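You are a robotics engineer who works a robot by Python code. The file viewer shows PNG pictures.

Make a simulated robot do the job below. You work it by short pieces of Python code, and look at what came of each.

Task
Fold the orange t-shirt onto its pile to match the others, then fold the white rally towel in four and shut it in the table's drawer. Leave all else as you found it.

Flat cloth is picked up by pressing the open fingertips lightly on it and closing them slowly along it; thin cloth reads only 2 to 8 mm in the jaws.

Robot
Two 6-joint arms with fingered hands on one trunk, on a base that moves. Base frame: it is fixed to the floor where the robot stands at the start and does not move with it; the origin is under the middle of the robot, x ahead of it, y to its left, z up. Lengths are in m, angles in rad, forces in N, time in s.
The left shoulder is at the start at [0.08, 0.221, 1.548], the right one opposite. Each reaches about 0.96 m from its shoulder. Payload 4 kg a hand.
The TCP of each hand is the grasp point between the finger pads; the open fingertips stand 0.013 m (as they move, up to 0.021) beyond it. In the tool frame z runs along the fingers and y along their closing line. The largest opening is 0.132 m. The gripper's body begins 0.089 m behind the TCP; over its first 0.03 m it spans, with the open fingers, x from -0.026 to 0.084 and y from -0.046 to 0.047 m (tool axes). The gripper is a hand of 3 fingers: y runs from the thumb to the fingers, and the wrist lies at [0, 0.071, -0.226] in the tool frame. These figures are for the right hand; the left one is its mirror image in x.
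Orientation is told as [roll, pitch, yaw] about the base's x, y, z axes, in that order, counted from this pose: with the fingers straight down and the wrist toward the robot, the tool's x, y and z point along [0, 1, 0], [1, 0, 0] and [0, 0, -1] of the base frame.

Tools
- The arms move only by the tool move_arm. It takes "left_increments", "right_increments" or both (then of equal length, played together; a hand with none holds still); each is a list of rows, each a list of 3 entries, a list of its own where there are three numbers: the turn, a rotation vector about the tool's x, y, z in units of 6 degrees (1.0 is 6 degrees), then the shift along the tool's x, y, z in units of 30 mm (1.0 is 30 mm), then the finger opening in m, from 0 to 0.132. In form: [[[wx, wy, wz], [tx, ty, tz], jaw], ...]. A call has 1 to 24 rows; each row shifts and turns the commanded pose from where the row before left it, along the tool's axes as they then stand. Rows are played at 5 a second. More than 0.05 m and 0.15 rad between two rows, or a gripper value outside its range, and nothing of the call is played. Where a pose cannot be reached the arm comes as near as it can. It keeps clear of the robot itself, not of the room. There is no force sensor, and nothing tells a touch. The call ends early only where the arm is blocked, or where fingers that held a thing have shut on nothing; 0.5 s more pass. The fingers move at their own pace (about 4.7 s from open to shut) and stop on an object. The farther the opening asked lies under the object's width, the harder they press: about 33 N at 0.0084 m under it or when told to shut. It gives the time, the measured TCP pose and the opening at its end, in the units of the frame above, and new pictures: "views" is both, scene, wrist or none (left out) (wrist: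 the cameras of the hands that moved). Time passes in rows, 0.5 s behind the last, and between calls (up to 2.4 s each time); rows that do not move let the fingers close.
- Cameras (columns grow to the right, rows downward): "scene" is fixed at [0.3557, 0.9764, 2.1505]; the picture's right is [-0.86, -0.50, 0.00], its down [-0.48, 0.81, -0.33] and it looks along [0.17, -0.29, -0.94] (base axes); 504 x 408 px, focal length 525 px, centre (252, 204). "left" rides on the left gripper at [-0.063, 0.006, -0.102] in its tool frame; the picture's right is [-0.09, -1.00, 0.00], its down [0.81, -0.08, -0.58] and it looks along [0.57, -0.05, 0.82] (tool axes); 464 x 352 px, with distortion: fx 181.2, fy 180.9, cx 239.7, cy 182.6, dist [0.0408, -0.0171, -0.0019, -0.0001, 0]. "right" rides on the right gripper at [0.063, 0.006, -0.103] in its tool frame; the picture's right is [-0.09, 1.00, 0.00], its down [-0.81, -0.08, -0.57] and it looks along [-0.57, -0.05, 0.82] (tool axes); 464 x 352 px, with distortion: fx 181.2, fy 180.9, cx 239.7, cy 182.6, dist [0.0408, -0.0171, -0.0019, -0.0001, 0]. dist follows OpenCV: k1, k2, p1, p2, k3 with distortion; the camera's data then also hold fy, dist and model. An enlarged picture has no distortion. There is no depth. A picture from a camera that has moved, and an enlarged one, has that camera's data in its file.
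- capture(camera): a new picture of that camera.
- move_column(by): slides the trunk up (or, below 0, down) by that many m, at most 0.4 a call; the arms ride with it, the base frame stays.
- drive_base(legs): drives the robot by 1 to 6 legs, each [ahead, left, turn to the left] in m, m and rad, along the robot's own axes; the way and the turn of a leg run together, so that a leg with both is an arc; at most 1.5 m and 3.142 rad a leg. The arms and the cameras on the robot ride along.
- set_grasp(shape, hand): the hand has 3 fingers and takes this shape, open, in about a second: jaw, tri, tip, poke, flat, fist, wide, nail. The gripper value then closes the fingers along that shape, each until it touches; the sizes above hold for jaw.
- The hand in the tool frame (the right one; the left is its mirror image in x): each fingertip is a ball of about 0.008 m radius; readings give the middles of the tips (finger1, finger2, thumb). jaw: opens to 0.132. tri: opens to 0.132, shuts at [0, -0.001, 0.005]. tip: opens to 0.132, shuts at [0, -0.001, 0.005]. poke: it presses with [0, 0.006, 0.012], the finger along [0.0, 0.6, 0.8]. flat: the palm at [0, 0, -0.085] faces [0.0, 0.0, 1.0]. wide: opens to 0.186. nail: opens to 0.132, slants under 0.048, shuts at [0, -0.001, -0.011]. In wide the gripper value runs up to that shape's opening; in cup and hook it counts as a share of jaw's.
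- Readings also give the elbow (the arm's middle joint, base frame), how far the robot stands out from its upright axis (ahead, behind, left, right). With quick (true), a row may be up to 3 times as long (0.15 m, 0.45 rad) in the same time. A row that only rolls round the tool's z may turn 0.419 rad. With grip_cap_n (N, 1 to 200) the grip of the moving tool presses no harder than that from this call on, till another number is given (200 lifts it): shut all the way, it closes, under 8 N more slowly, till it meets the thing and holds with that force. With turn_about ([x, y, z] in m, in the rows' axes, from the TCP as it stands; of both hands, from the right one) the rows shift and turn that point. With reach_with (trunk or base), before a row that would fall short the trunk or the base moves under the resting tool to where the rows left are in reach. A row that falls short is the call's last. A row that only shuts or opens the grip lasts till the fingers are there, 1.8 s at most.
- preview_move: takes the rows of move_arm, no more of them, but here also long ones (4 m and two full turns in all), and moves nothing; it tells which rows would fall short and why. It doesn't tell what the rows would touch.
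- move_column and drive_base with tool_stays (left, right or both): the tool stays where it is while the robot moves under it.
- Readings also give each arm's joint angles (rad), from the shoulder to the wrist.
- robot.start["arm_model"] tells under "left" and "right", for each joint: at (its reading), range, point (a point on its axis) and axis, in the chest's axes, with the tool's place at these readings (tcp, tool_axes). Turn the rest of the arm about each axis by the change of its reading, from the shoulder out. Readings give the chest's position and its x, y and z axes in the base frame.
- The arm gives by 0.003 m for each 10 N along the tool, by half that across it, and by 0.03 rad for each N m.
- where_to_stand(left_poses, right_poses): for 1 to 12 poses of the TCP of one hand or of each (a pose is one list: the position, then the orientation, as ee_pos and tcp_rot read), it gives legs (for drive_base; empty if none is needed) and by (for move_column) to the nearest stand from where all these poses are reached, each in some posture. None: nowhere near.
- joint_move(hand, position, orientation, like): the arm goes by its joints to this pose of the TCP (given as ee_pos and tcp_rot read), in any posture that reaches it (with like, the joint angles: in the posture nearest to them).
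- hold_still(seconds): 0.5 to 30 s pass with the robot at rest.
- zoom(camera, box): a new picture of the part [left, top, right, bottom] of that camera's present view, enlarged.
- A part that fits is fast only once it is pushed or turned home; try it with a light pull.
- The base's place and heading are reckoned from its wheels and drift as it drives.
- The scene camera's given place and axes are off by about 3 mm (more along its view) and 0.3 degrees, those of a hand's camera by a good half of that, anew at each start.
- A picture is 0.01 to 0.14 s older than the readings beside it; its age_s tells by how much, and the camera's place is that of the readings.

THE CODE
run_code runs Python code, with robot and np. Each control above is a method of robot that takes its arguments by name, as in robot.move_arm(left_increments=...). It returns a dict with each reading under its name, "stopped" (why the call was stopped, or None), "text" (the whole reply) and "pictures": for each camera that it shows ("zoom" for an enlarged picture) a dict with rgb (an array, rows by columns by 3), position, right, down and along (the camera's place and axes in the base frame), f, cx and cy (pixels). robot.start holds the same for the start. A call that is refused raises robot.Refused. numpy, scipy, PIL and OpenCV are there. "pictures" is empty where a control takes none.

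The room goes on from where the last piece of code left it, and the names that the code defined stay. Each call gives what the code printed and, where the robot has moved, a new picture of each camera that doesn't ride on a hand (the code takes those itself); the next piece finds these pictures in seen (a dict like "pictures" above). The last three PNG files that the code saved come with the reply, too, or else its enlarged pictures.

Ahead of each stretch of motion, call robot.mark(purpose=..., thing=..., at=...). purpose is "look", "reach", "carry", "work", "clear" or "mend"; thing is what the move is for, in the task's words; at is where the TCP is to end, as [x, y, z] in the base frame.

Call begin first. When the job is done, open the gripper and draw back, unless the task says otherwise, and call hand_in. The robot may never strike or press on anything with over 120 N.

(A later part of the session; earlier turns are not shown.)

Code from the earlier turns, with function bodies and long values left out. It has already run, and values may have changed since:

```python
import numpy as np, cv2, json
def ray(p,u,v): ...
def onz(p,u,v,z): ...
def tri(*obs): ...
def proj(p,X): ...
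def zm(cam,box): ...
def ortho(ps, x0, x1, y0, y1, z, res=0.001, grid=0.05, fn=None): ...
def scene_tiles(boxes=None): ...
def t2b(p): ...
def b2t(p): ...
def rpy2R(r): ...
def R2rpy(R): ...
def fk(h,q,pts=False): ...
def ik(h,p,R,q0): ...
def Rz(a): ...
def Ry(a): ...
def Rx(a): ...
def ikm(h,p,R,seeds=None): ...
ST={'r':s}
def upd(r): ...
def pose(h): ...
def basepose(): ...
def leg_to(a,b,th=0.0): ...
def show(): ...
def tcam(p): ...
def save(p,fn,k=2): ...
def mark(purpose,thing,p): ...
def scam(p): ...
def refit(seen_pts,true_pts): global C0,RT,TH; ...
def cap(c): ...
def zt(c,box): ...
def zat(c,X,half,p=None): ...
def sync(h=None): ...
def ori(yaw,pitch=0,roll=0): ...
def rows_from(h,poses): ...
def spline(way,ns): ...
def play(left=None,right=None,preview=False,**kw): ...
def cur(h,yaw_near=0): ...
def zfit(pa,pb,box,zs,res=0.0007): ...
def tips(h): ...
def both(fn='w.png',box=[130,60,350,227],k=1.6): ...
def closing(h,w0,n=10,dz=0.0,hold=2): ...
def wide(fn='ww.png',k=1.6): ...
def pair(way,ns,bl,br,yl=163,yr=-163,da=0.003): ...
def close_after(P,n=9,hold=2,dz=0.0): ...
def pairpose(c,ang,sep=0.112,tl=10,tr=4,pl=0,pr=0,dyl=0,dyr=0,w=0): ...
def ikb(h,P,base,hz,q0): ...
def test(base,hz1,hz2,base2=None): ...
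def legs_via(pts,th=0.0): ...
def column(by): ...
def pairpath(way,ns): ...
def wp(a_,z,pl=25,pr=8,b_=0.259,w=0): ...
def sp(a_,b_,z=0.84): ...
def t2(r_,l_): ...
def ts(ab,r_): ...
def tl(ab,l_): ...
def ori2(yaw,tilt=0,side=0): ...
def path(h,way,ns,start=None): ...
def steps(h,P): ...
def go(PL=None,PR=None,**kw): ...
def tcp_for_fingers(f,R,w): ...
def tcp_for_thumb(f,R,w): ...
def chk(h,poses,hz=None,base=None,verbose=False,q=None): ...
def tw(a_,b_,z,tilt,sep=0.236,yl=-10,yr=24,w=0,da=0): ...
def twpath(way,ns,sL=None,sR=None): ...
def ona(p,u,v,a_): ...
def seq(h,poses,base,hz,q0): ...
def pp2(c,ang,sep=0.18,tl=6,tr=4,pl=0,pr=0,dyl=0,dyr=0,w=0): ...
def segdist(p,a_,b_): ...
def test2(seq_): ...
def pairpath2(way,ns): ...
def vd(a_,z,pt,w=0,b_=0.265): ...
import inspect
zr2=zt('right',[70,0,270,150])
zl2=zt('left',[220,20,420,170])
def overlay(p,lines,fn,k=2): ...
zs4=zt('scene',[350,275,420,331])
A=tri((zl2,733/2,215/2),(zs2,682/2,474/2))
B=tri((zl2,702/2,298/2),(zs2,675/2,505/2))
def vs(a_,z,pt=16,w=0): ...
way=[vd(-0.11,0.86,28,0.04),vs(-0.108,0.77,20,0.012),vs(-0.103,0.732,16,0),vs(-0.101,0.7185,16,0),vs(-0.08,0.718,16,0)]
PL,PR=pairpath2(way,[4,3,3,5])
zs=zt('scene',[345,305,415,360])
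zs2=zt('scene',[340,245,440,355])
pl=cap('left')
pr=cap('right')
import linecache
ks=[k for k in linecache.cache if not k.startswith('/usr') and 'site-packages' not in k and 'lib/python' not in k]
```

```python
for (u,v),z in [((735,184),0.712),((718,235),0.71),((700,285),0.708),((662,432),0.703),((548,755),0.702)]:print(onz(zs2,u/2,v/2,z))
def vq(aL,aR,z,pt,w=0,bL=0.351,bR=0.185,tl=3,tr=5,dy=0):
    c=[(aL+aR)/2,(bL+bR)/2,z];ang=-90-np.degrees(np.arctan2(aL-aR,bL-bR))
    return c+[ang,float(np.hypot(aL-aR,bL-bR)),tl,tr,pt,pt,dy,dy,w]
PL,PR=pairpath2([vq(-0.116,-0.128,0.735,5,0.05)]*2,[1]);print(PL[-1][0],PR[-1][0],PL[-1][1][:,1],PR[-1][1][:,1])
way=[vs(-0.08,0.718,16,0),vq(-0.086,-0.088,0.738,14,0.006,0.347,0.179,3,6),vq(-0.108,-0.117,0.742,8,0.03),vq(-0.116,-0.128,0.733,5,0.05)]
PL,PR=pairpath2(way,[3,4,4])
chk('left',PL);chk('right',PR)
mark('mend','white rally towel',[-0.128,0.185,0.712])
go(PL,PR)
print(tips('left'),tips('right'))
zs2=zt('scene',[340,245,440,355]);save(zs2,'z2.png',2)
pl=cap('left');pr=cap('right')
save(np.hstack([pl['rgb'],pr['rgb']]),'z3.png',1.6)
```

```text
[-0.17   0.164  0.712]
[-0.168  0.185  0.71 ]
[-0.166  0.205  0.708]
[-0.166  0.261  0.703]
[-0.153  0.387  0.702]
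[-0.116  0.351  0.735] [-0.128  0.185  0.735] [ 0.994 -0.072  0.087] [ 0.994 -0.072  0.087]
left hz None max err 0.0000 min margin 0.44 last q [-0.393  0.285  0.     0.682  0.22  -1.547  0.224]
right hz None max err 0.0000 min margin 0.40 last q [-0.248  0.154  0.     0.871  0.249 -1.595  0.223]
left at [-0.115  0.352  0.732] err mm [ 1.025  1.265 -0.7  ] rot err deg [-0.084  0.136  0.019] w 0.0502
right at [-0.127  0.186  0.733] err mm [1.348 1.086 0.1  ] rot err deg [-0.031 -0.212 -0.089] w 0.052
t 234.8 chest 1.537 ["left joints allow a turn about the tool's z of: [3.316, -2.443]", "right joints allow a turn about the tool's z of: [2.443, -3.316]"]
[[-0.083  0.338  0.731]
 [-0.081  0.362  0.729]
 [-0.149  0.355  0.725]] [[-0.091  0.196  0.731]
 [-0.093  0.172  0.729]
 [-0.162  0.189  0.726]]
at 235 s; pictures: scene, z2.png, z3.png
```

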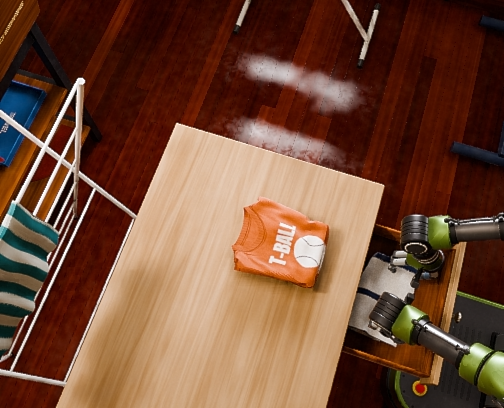

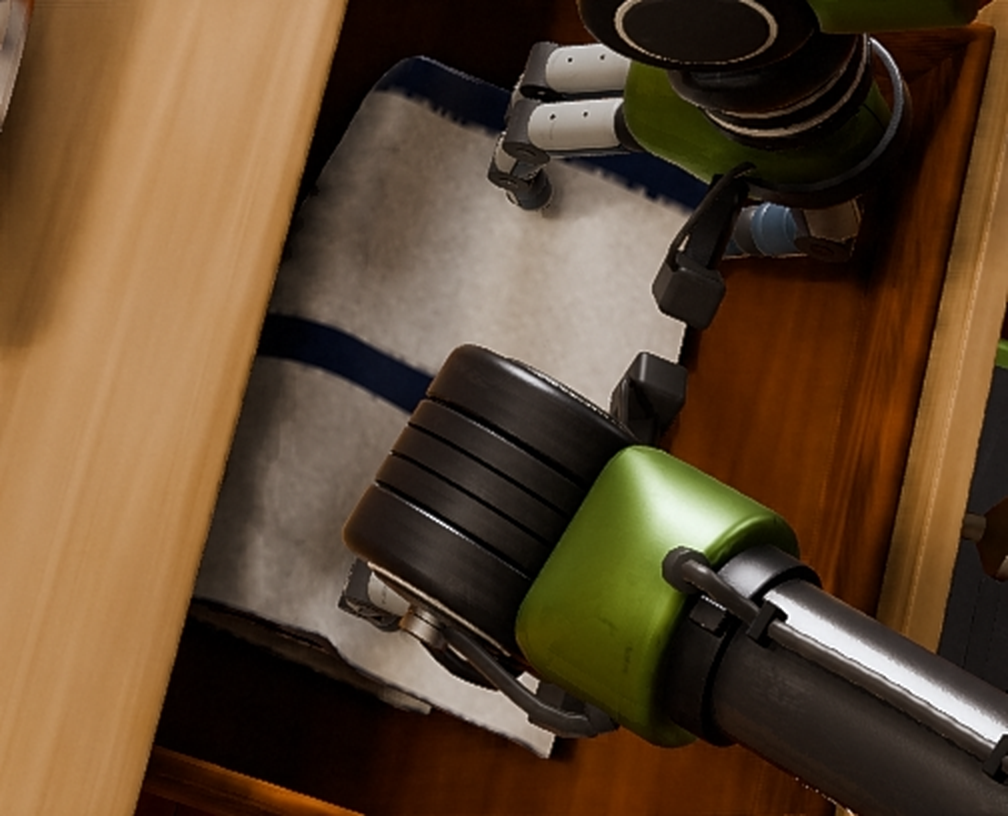

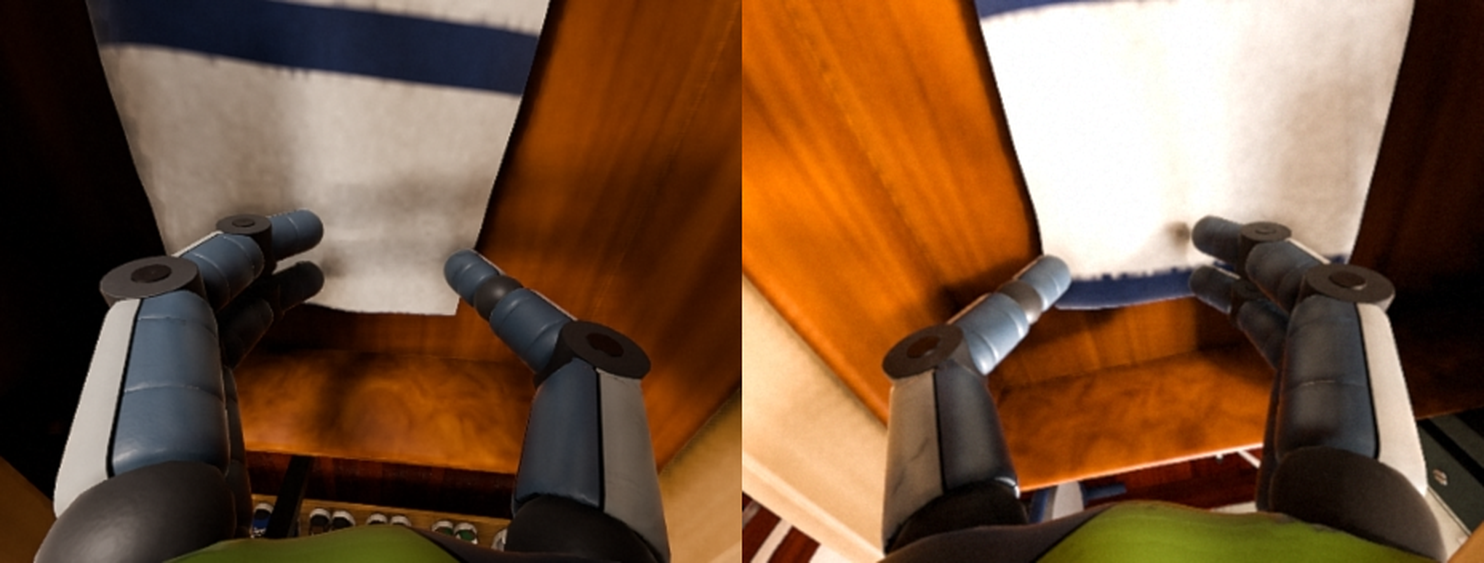

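```python
for z in (0.70,0.71):
    print('L',[onz(pl,u/1.6,v/1.6,z) for u,v in [(457,315),(477,248),(520,115)]])
    print('R',[onz(pr,u/1.6-464,v/1.6,z) for u,v in [(1041,255),(1010,160),(1060,308),(1190,295)]])
```

```text
L [array([-0.156,  0.393,  0.7  ]), array([-0.159,  0.352,  0.7  ]), array([-0.165,  0.296,  0.7  ])]
R [array([-0.167,  0.189,  0.7  ]), array([-0.166,  0.233,  0.7  ]), array([-0.167,  0.156,  0.7  ]), array([-0.092,  0.149,  0.7  ])]
L [array([-0.153,  0.386,  0.71 ]), array([-0.156,  0.348,  0.71 ]), array([-0.161,  0.296,  0.71 ])]
R [array([-0.164,  0.193,  0.71 ]), array([-0.164,  0.234,  0.71 ]), array([-0.164,  0.162,  0.71 ]), array([-0.095,  0.155,  0.71 ])]
at 235 s; pictures: none, as the robot has not moved
```

```python
V=vq(-0.121,-0.129,0.7115,5,0.043,0.351,0.188)
PL,PR=pairpath2([vq(-0.116,-0.128,0.733,5,0.05),vq(-0.121,-0.129,0.720,5,0.043,0.351,0.188),V],[2,3])
go(PL,PR)
print(tips('left'),tips('right'))
```

```text
left at [-0.118  0.351  0.715] err mm [2.62  0.312 3.3  ] rot err deg [-0.09   0.077  0.012] w 0.0436
right at [-0.128  0.189  0.715] err mm [1.11  1.146 3.2  ] rot err deg [-0.034 -0.385  0.076] w 0.0424
t 236.5 chest 1.5373 ["left joints allow a turn about the tool's z of: [3.316, -2.443]", "right joints allow a turn about the tool's z of: [2.618, -3.316]"]
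[[-0.09   0.338  0.713]
 [-0.09   0.362  0.712]
 [-0.148  0.353  0.709]] [[-0.097  0.2    0.713]
 [-0.1    0.177  0.711]
 [-0.157  0.191  0.708]]
at 236 s; pictures: scene
```

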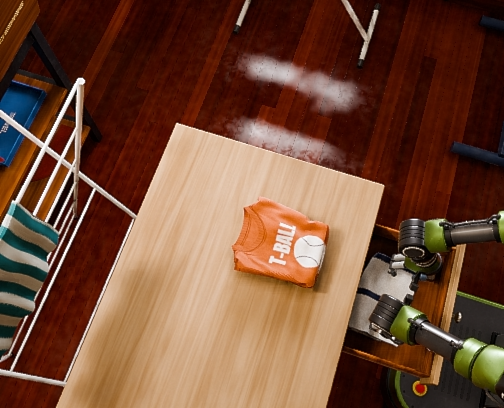

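```python
V1=vq(-0.121,-0.129,0.7112,7.5,0.043,0.351,0.188)
PL,PR=pairpath2([V,V1],[1])
go(close_after(PL,n=10,hold=2),close_after(PR,n=10,hold=2))
print(tips('left'),tips('right'))
zs=zt('scene',[345,305,415,360]);save(zs,'z1.png',2)
zs2=zt('scene',[340,245,440,355]);save(zs2,'z2.png',2)
pl=cap('left');pr=cap('right')
save(np.hstack([pl['rgb'],pr['rgb']]),'z3.png',1.6)
```

```text
left at [-0.116  0.351  0.714] err mm [ 4.598 -0.456  2.7  ] rot err deg [-0.348 -0.563  0.034] w 0.0202
right at [-0.125  0.19   0.714] err mm [4.2  2.07 3.2 ] rot err deg [ 0.079 -0.411  0.148] w 0.0206
t 239.6 chest 1.5371 ["left joints allow a turn about the tool's z of: [3.316, -2.443]", "right joints allow a turn about the tool's z of: [2.618, -3.316]"]
[[-0.102  0.337  0.713]
 [-0.101  0.361  0.713]
 [-0.127  0.351  0.713]] [[-0.111  0.202  0.714]
 [-0.11   0.177  0.712]
 [-0.135  0.191  0.713]]
at 240 s; pictures: scene, z1.png, z2.png, z3.png
```

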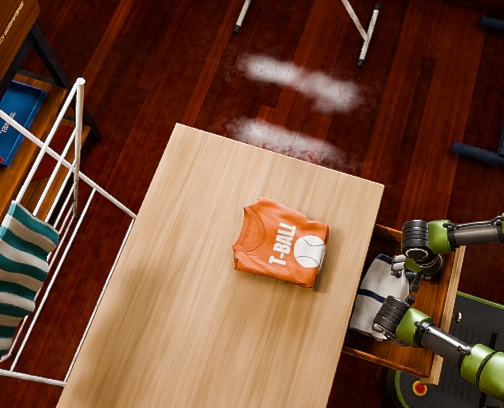

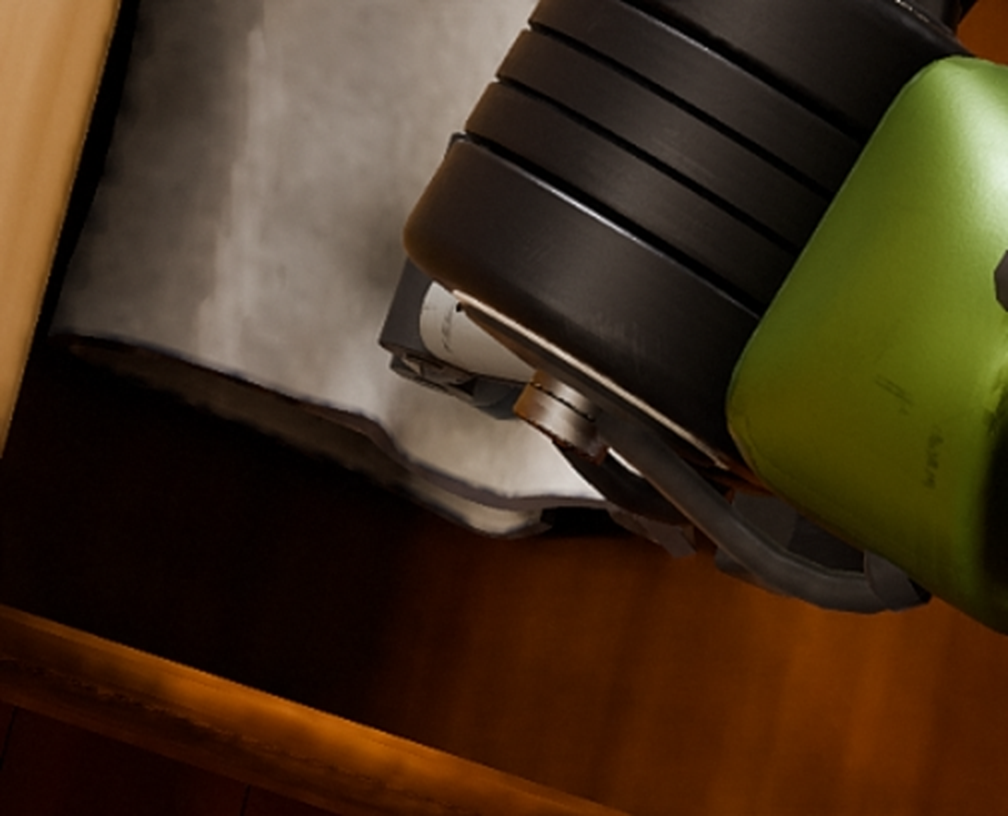

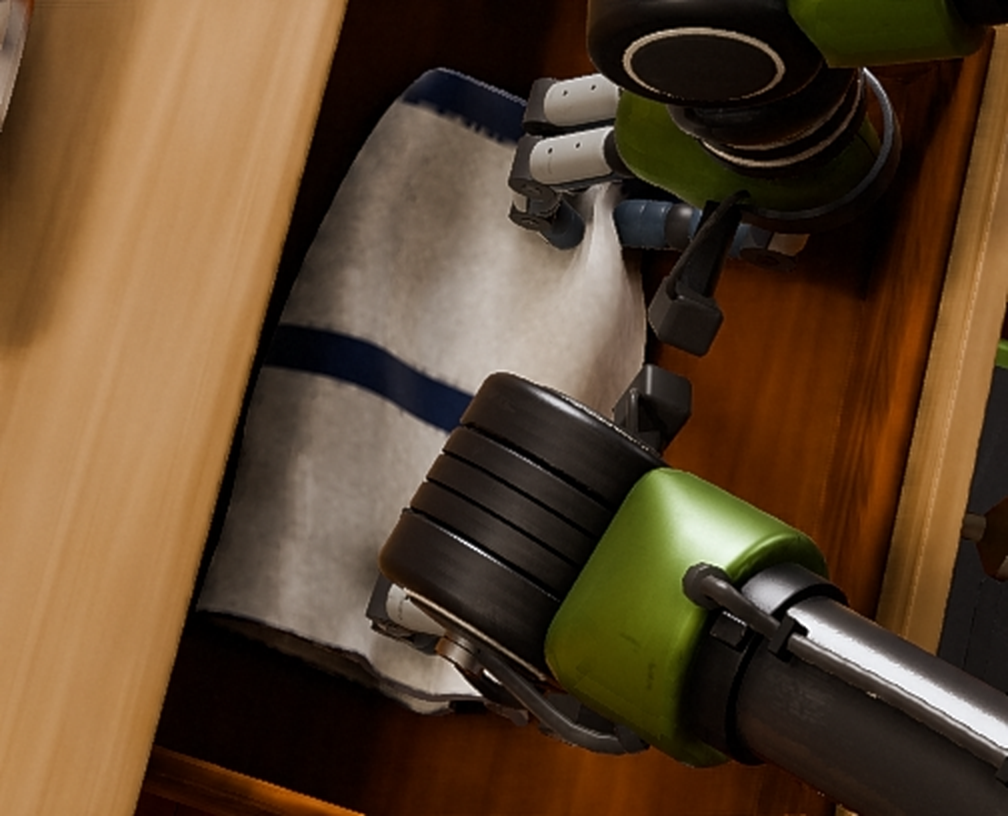

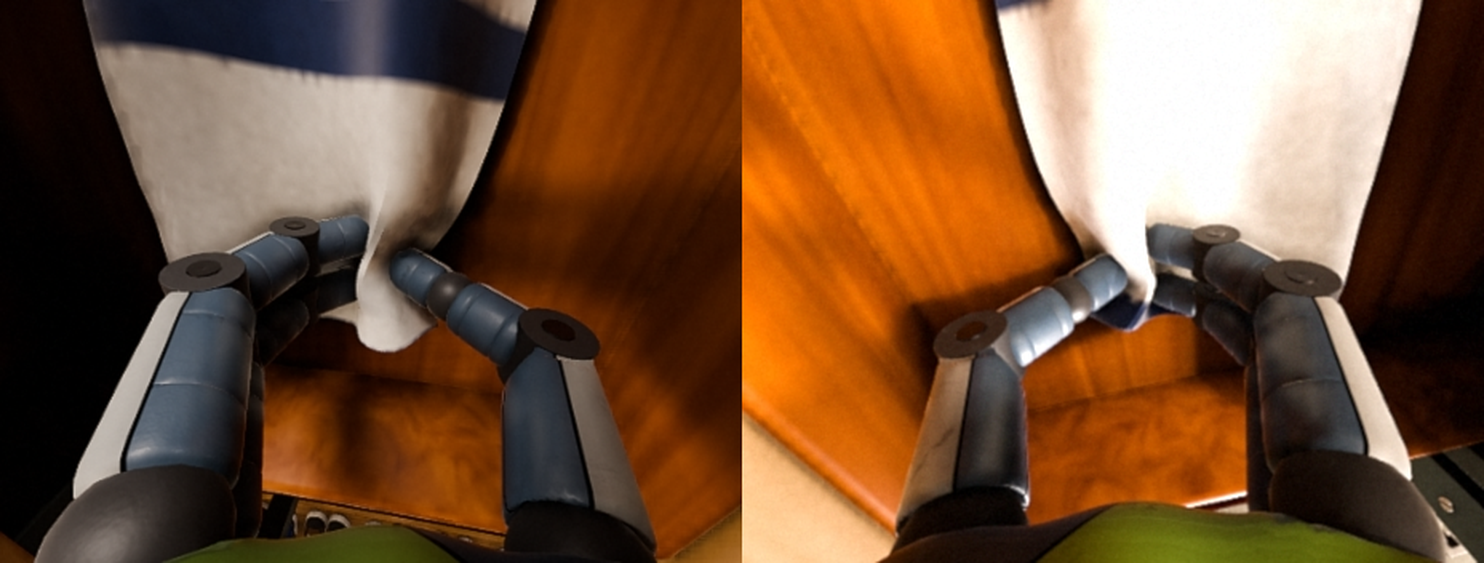

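```python
V1s=vq(-0.121,-0.129,0.7112,7.5,0,0.351,0.188);V2=vq(-0.112,-0.12,0.755,9,0,0.351,0.188)
PL,PR=pairpath2([V1s,V2],[5])
go(PL,PR)
print(tips('left'),tips('right'))
zs=zt('scene',[345,305,415,360]);save(zs,'z1.png',2)
zs2=zt('scene',[340,245,440,355]);save(zs2,'z2.png',2)
pl=cap('left');pr=cap('right')
save(np.hstack([pl['rgb'],pr['rgb']]),'z3.png',1.6)
```

```text
left at [-0.111  0.351  0.754] err mm [ 0.898  0.261 -0.5  ] rot err deg [0.091 0.287 0.032] w 0.0196
right at [-0.119  0.189  0.755] err mm [ 0.865  1.264 -0.2  ] rot err deg [-0.015  0.005  0.075] w 0.0196
t 241.1 chest 1.537 ["left joints allow a turn about the tool's z of: [3.316, -2.443]", "right joints allow a turn about the tool's z of: [2.443, -3.316]"]
[[-0.098  0.338  0.754]
 [-0.097  0.362  0.753]
 [-0.122  0.352  0.753]] [[-0.105  0.201  0.755]
 [-0.106  0.177  0.753]
 [-0.129  0.19   0.753]]
at 241 s; pictures: scene, z1.png, z2.png, z3.png
```

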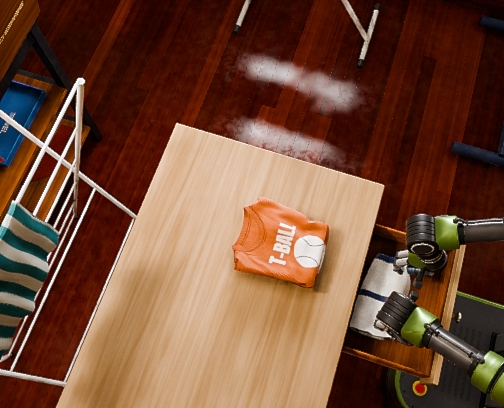

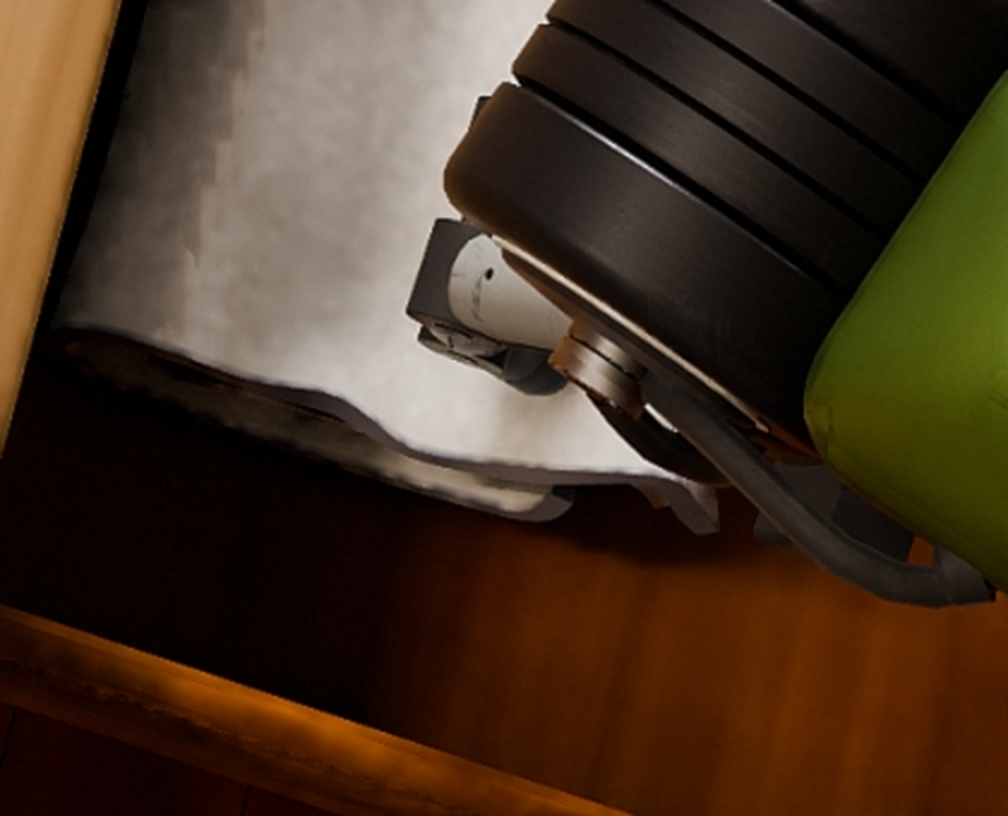

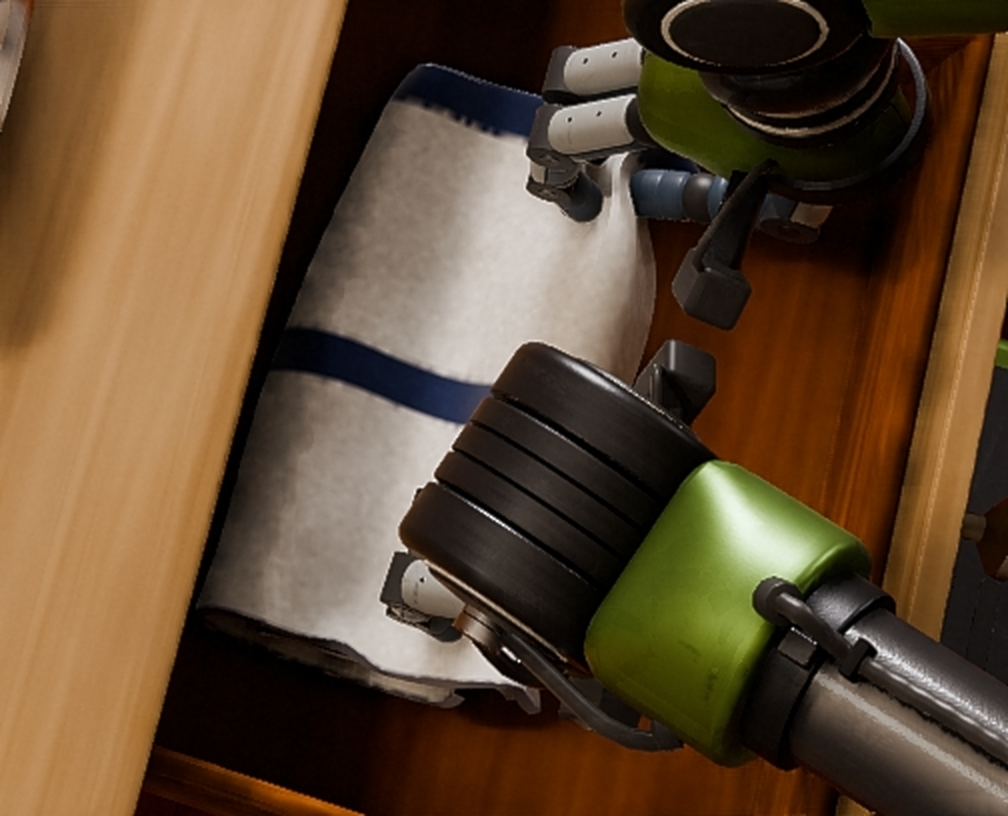

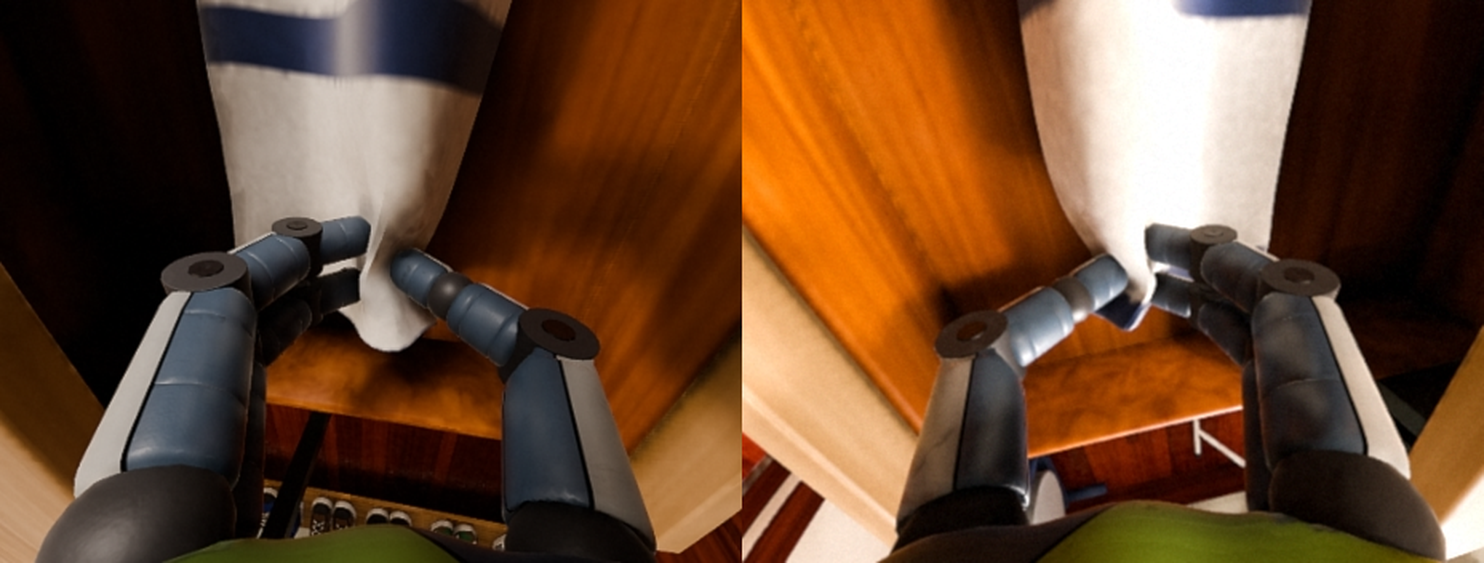

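```python
V3=list(V2);V3[-1]=0.025
V2b=list(V2);V2b[-1]=0.02
PL,PR=pairpath2([V2b,V3,V3],[2,2])
go(PL,PR)
print(tips('left'),tips('right'))
zs=zt('scene',[345,305,415,360]);save(zs,'z1.png',2)
pl=cap('left');pr=cap('right')
save(np.hstack([pl['rgb'],pr['rgb']]),'z3.png',1.6)
```

```text
left at [-0.111  0.352  0.754] err mm [ 1.064  0.53  -0.6  ] rot err deg [0.091 0.287 0.032] w 0.0252
right at [-0.119  0.189  0.755] err mm [ 1.209  0.979 -0.2  ] rot err deg [ 0.098 -0.     0.093] w 0.0246
t 242.5 chest 1.537 ["left joints allow a turn about the tool's z of: [3.316, -2.443]", "right joints allow a turn about the tool's z of: [2.443, -3.316]"]
[[-0.09   0.338  0.753]
 [-0.089  0.362  0.752]
 [-0.132  0.352  0.747]] [[-0.097  0.2    0.755]
 [-0.097  0.177  0.752]
 [-0.14   0.19   0.746]]
at 243 s; pictures: scene, z1.png, z3.png
```

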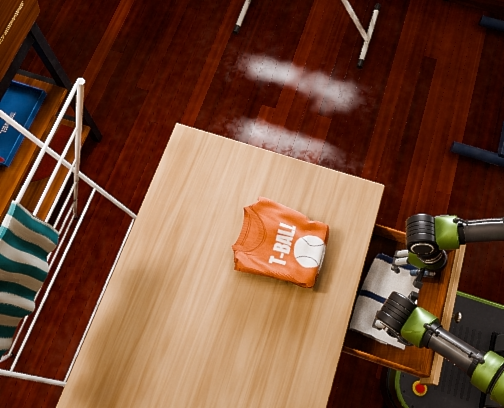

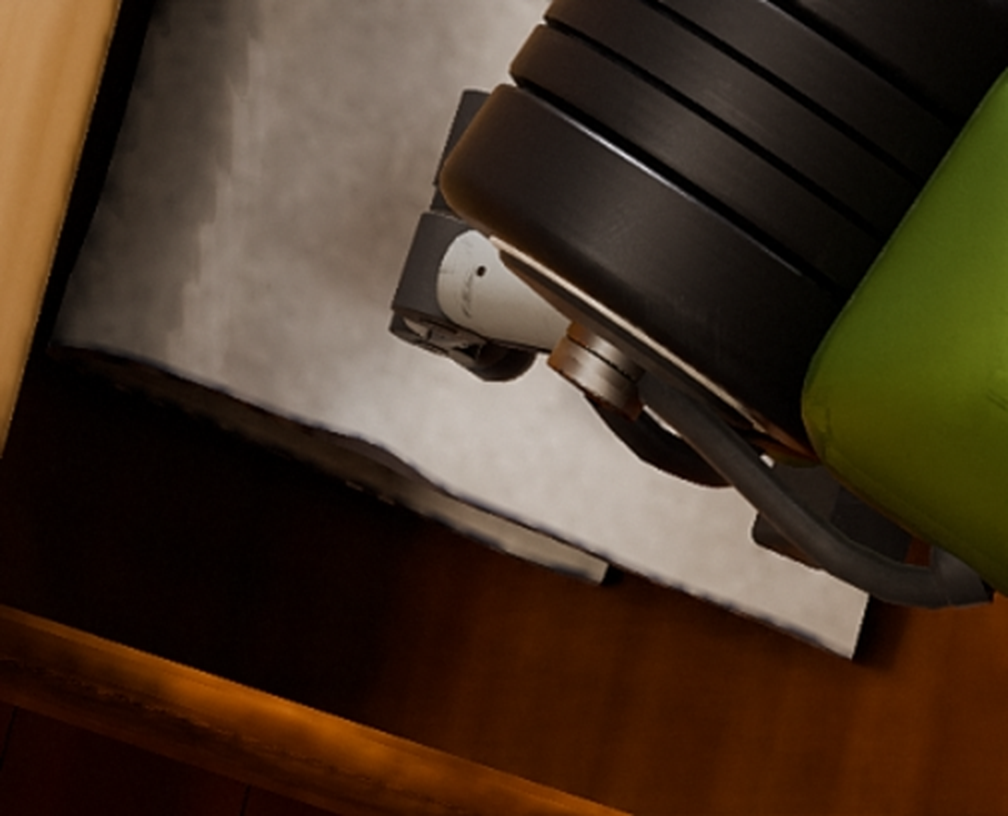

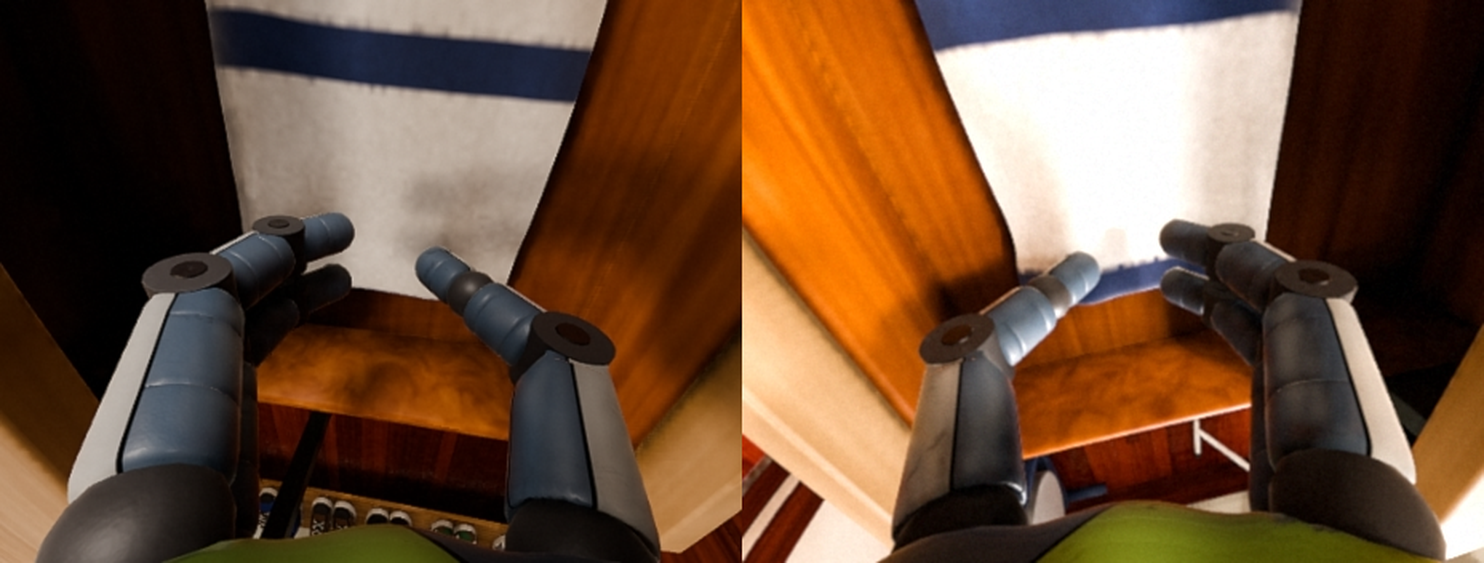

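```python
print('top',onz(zs,852/2,658/2,0.70),'lower',onz(zs,600/2,584/2,0.696))
for z in (0.70,0.71):
    print('L',[onz(pl,u/1.6,v/1.6,z) for u,v in [(509,283),(545,190),(577,100)]])
    print('R',[onz(pr,u/1.6-464,v/1.6,z) for u,v in [(1018,280),(1012,240),(975,145),(1090,305),(1160,288)]])
zs2=zt('scene',[340,245,440,355]);save(zs2,'z2.png',2)
```

```text
top [-0.176  0.388  0.7  ] lower [-0.129  0.389  0.696]
L [array([-0.179,  0.378,  0.7  ]), array([-0.182,  0.324,  0.7  ]), array([-0.183,  0.288,  0.7  ])]
R [array([-0.178,  0.171,  0.7  ]), array([-0.174,  0.196,  0.7  ]), array([-0.175,  0.243,  0.7  ]), array([-0.14 ,  0.144,  0.7  ]), array([-0.093,  0.147,  0.7  ])]
L [array([-0.176,  0.372,  0.71 ]), array([-0.178,  0.322,  0.71 ]), array([-0.179,  0.288,  0.71 ])]
R [array([-0.175,  0.176,  0.71 ]), array([-0.171,  0.198,  0.71 ]), array([-0.172,  0.243,  0.71 ]), array([-0.14,  0.15,  0.71]), array([-0.095,  0.153,  0.71 ])]
at 243 s; pictures: z2.png
```

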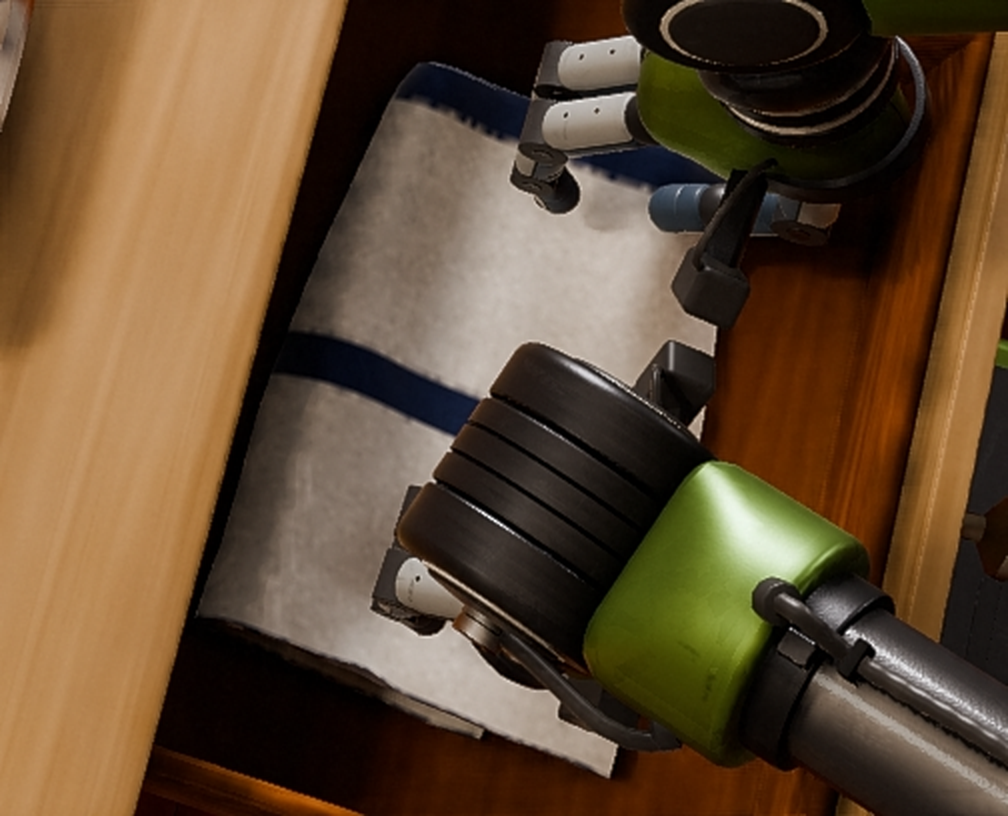

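```python
Va=vq(-0.155,-0.149,0.726,3,0.027,0.353,0.188);Vb=vq(-0.155,-0.149,0.7075,2.5,0.027,0.353,0.188)
PL,PR=pairpath2([V3,vq(-0.145,-0.142,0.742,5,0.027,0.353,0.188),Va,Vb],[3,2,4])
chk('left',PL);chk('right',PR)
mark('mend','white rally towel',PR[-1][0])
go(PL,PR)
print(tips('left'),tips('right'))
pl=cap('left');pr=cap('right')
save(np.hstack([pl['rgb'],pr['rgb']]),'z3.png',1.6)
```

```text
left hz None max err 0.0000 min margin 0.38 last q [-0.404  0.266  0.     0.6    0.301 -1.466  0.291]
right hz None max err 0.0000 min margin 0.35 last q [-0.278  0.223  0.     0.664  0.215 -1.519  0.132]
left at [-0.151  0.353  0.713] err mm [3.547 0.466 5.8  ] rot err deg [-0.068 -0.712 -0.007] w 0.0278
right at [-0.145  0.19   0.714] err mm [3.925 1.861 6.7  ] rot err deg [-0.156 -0.83   0.103] w 0.0288
t 244.9 chest 1.5375 ["left joints allow a turn about the tool's z of: [3.316, -2.269]", "right joints allow a turn about the tool's z of: [2.618, -3.142]"]
[[-0.13   0.342  0.712]
 [-0.131  0.366  0.71 ]
 [-0.173  0.352  0.708]] [[-0.126  0.203  0.712]
 [-0.125  0.179  0.71 ]
 [-0.168  0.189  0.71 ]]
at 245 s; pictures: scene, z3.png
```

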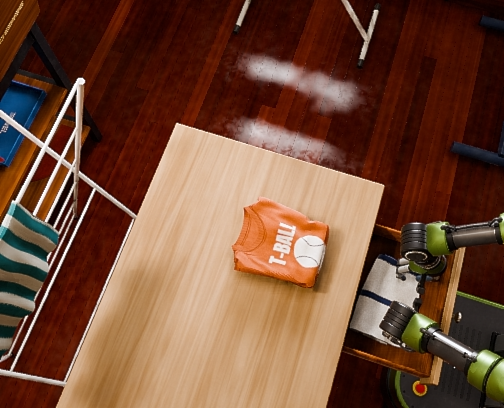

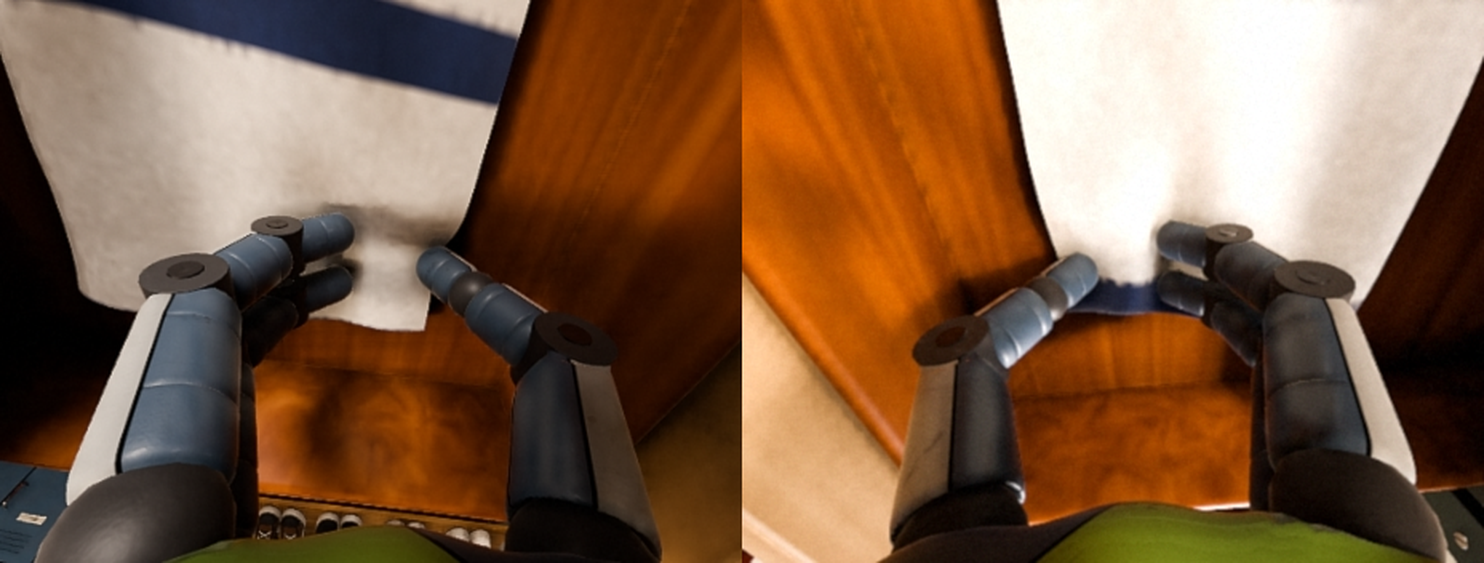

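```python
Vc=vq(-0.154,-0.148,0.7105,2.5,0.027,0.353,0.188)
PL,PR=pairpath2([Vb,Vc],[1])
go(close_after(PL,n=7,hold=2),close_after(PR,n=7,hold=2))
print(tips('left'),tips('right'))
zs=zt('scene',[345,305,415,360]);save(zs,'z1.png',2)
pl=cap('left');pr=cap('right')
save(np.hstack([pl['rgb'],pr['rgb']]),'z3.png',1.6)
```

```text
left at [-0.15   0.353  0.712] err mm [ 3.505 -0.271  1.4  ] rot err deg [-0.087 -0.196 -0.006] w 0.0158
right at [-0.143  0.19   0.714] err mm [4.574 1.887 3.6  ] rot err deg [-0.057 -0.424  0.109] w 0.0152
t 247.5 chest 1.5371 ["left joints allow a turn about the tool's z of: [3.316, -2.269]", "right joints allow a turn about the tool's z of: [2.618, -3.142]"]
[[-0.141  0.341  0.711]
 [-0.142  0.365  0.71 ]
 [-0.159  0.353  0.713]] [[-0.135  0.202  0.713]
 [-0.133  0.179  0.712]
 [-0.151  0.189  0.715]]
at 248 s; pictures: scene, z1.png, z3.png
```

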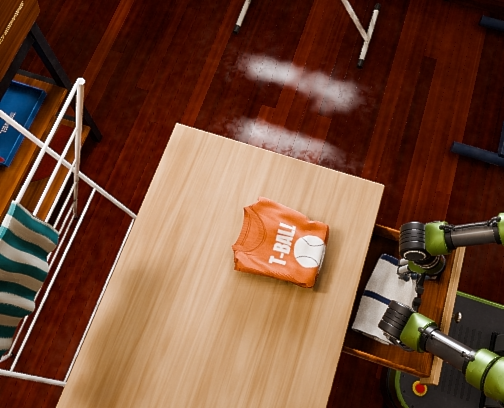

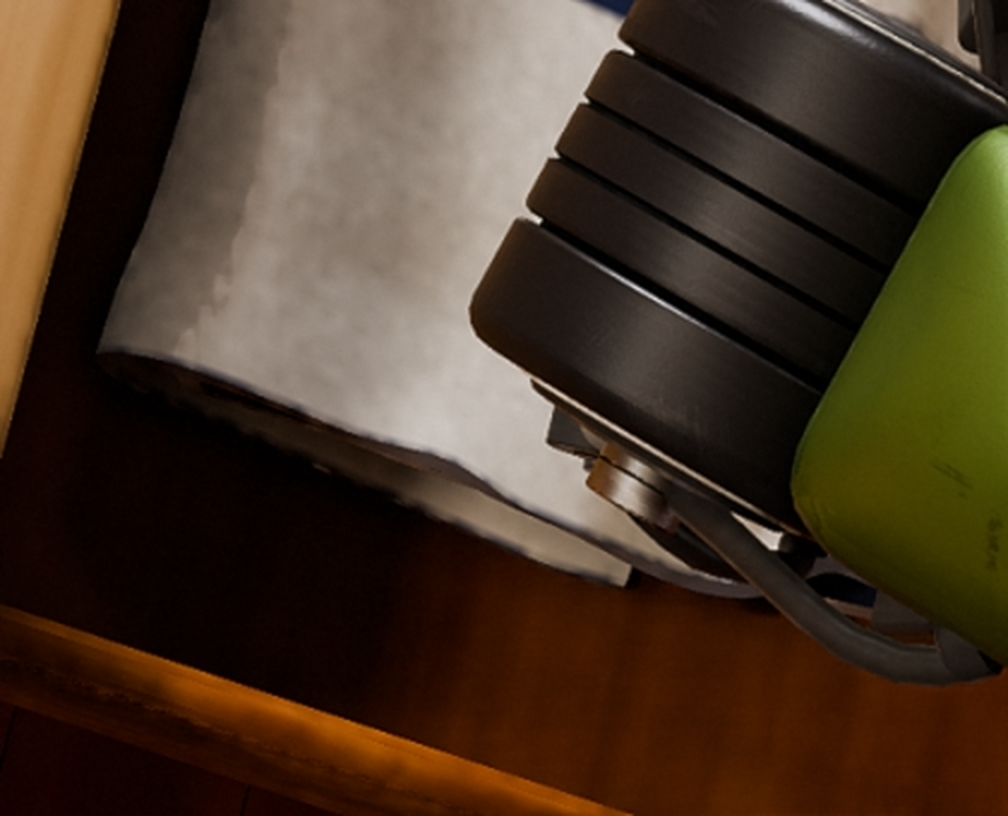

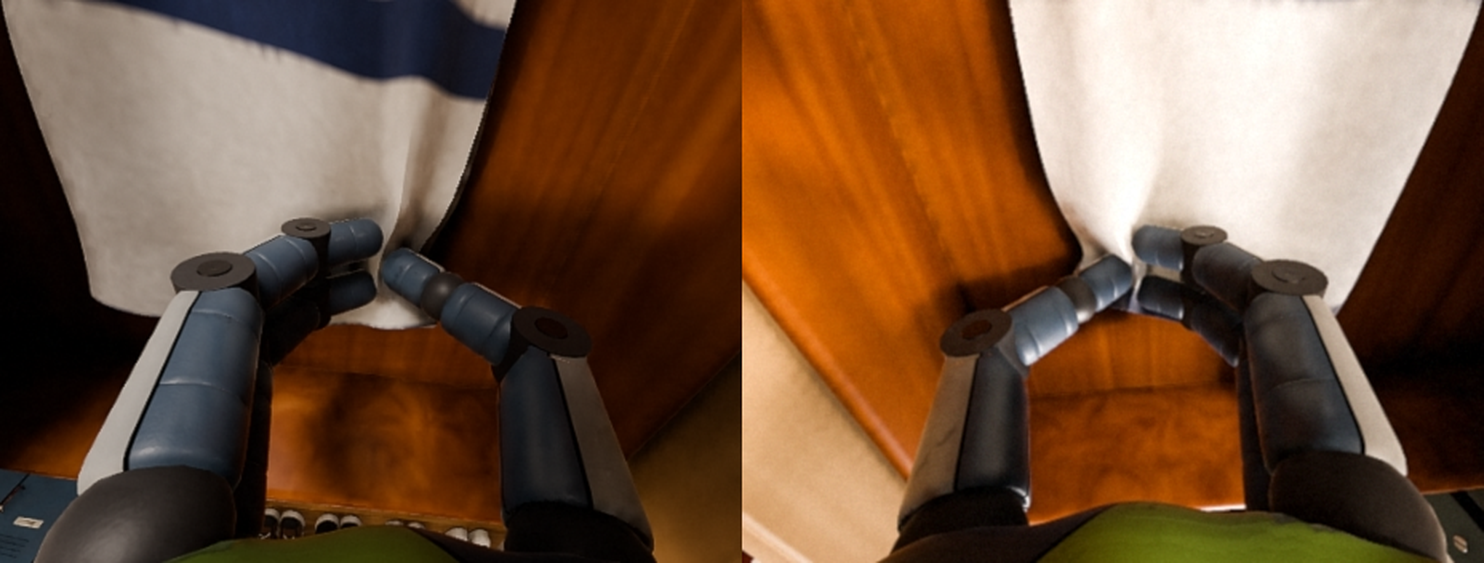

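```python
Vd=vq(-0.154,-0.148,0.7105,2.5,0,0.353,0.188);Ve=vq(-0.105,-0.102,0.775,12,0,0.353,0.188)
PL,PR=pairpath2([Vd,vq(-0.145,-0.139,0.738,4,0,0.353,0.188),Ve],[3,4])
mark('mend','white rally towel',PR[-1][0])
go(PL,PR)
print(tips('left'),tips('right'))
zs2=zt('scene',[340,245,440,355]);save(zs2,'z2.png',2)
pl=cap('left');pr=cap('right')
save(np.hstack([pl['rgb'],pr['rgb']]),'z3.png',1.6)
```

```text
left at [-0.104  0.353  0.775] err mm [ 0.925  0.219 -0.3  ] rot err deg [-0.202 -0.093 -0.093] w 0.0144
right at [-0.101  0.189  0.775] err mm [ 0.868  0.976 -0.4  ] rot err deg [-0.019  0.197  0.234] w 0.014
t 249.5 chest 1.537 ["left joints allow a turn about the tool's z of: [3.316, -2.269]", "right joints allow a turn about the tool's z of: [2.618, -3.142]"]
[[-0.094  0.342  0.774]
 [-0.095  0.365  0.775]
 [-0.112  0.353  0.773]] [[-0.093  0.202  0.774]
 [-0.093  0.178  0.773]
 [-0.108  0.189  0.774]]
at 250 s; pictures: scene, z2.png, z3.png
```

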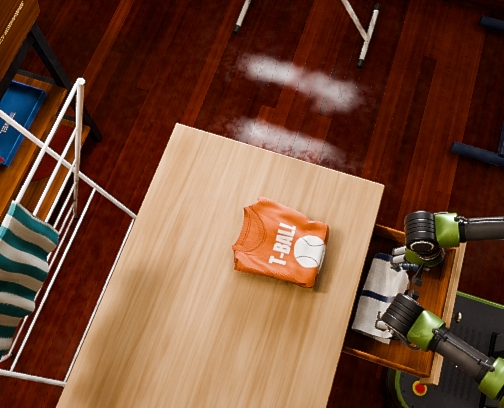

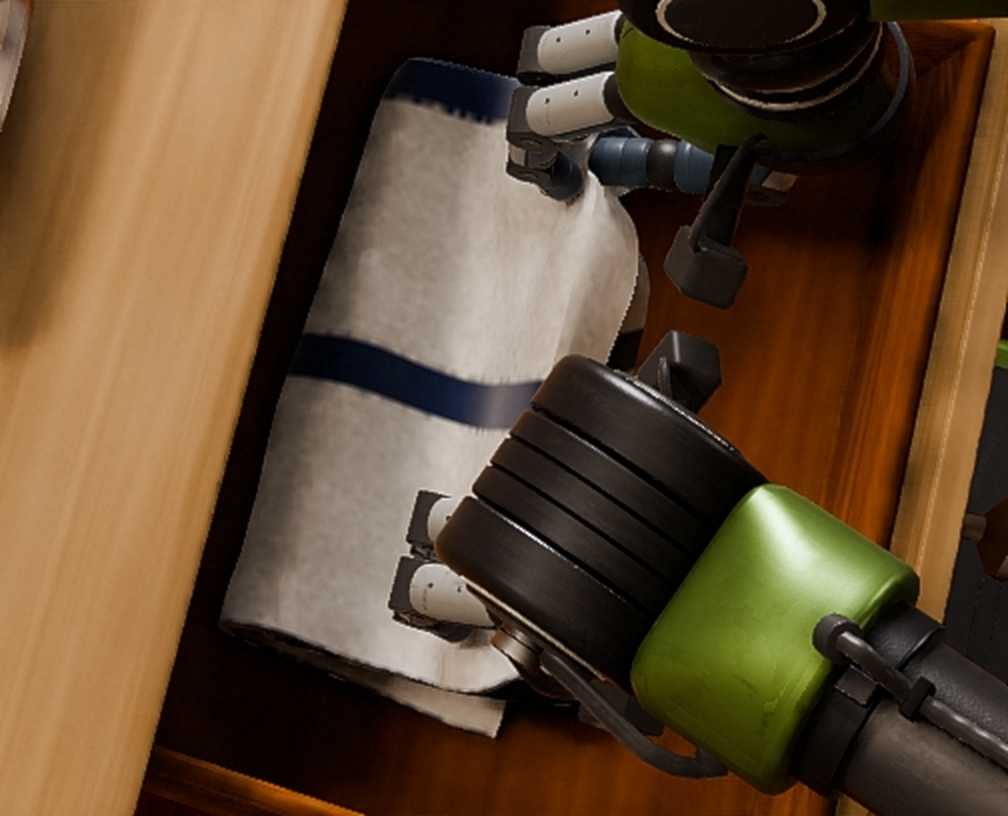

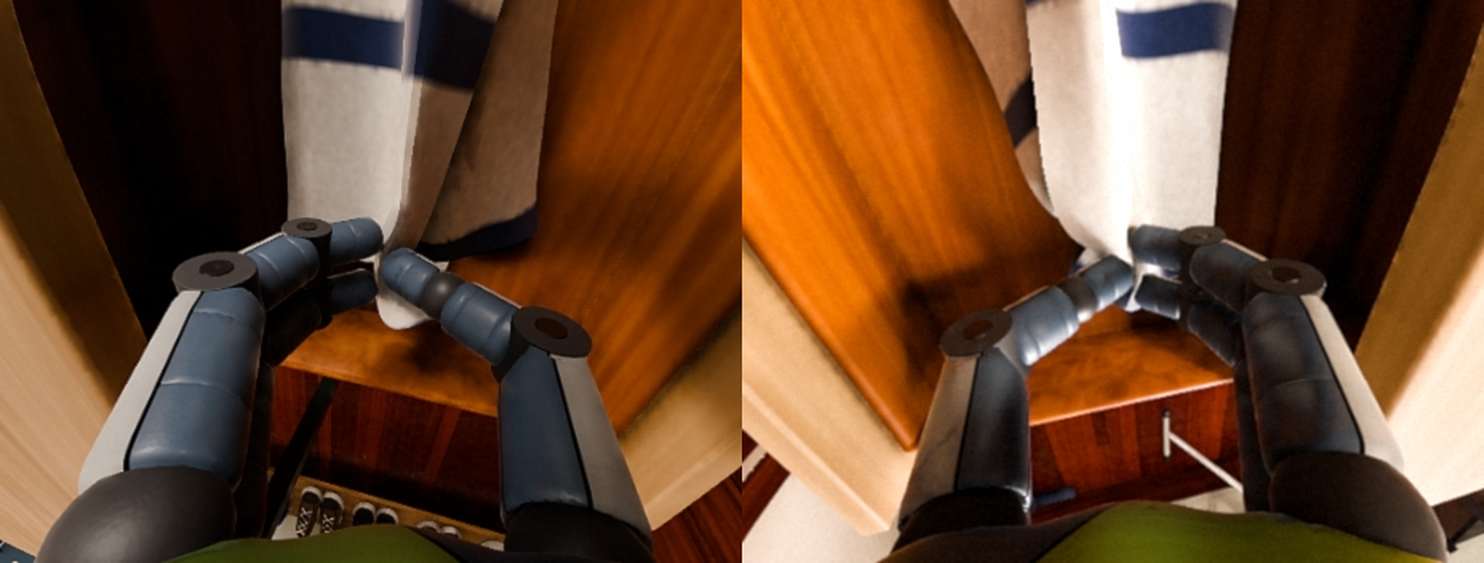

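```python
zr=zt('right',[110,0,310,200]);save(zr,'z1.png',2.2)
zs3=zt('scene',[380,250,425,300]);save(zs3,'z2.png',2)
zl=zt('left',[160,0,380,210]);save(zl,'z3.png',2.2)
```

```text
at 250 s; pictures: z1.png, z2.png, z3.png
```

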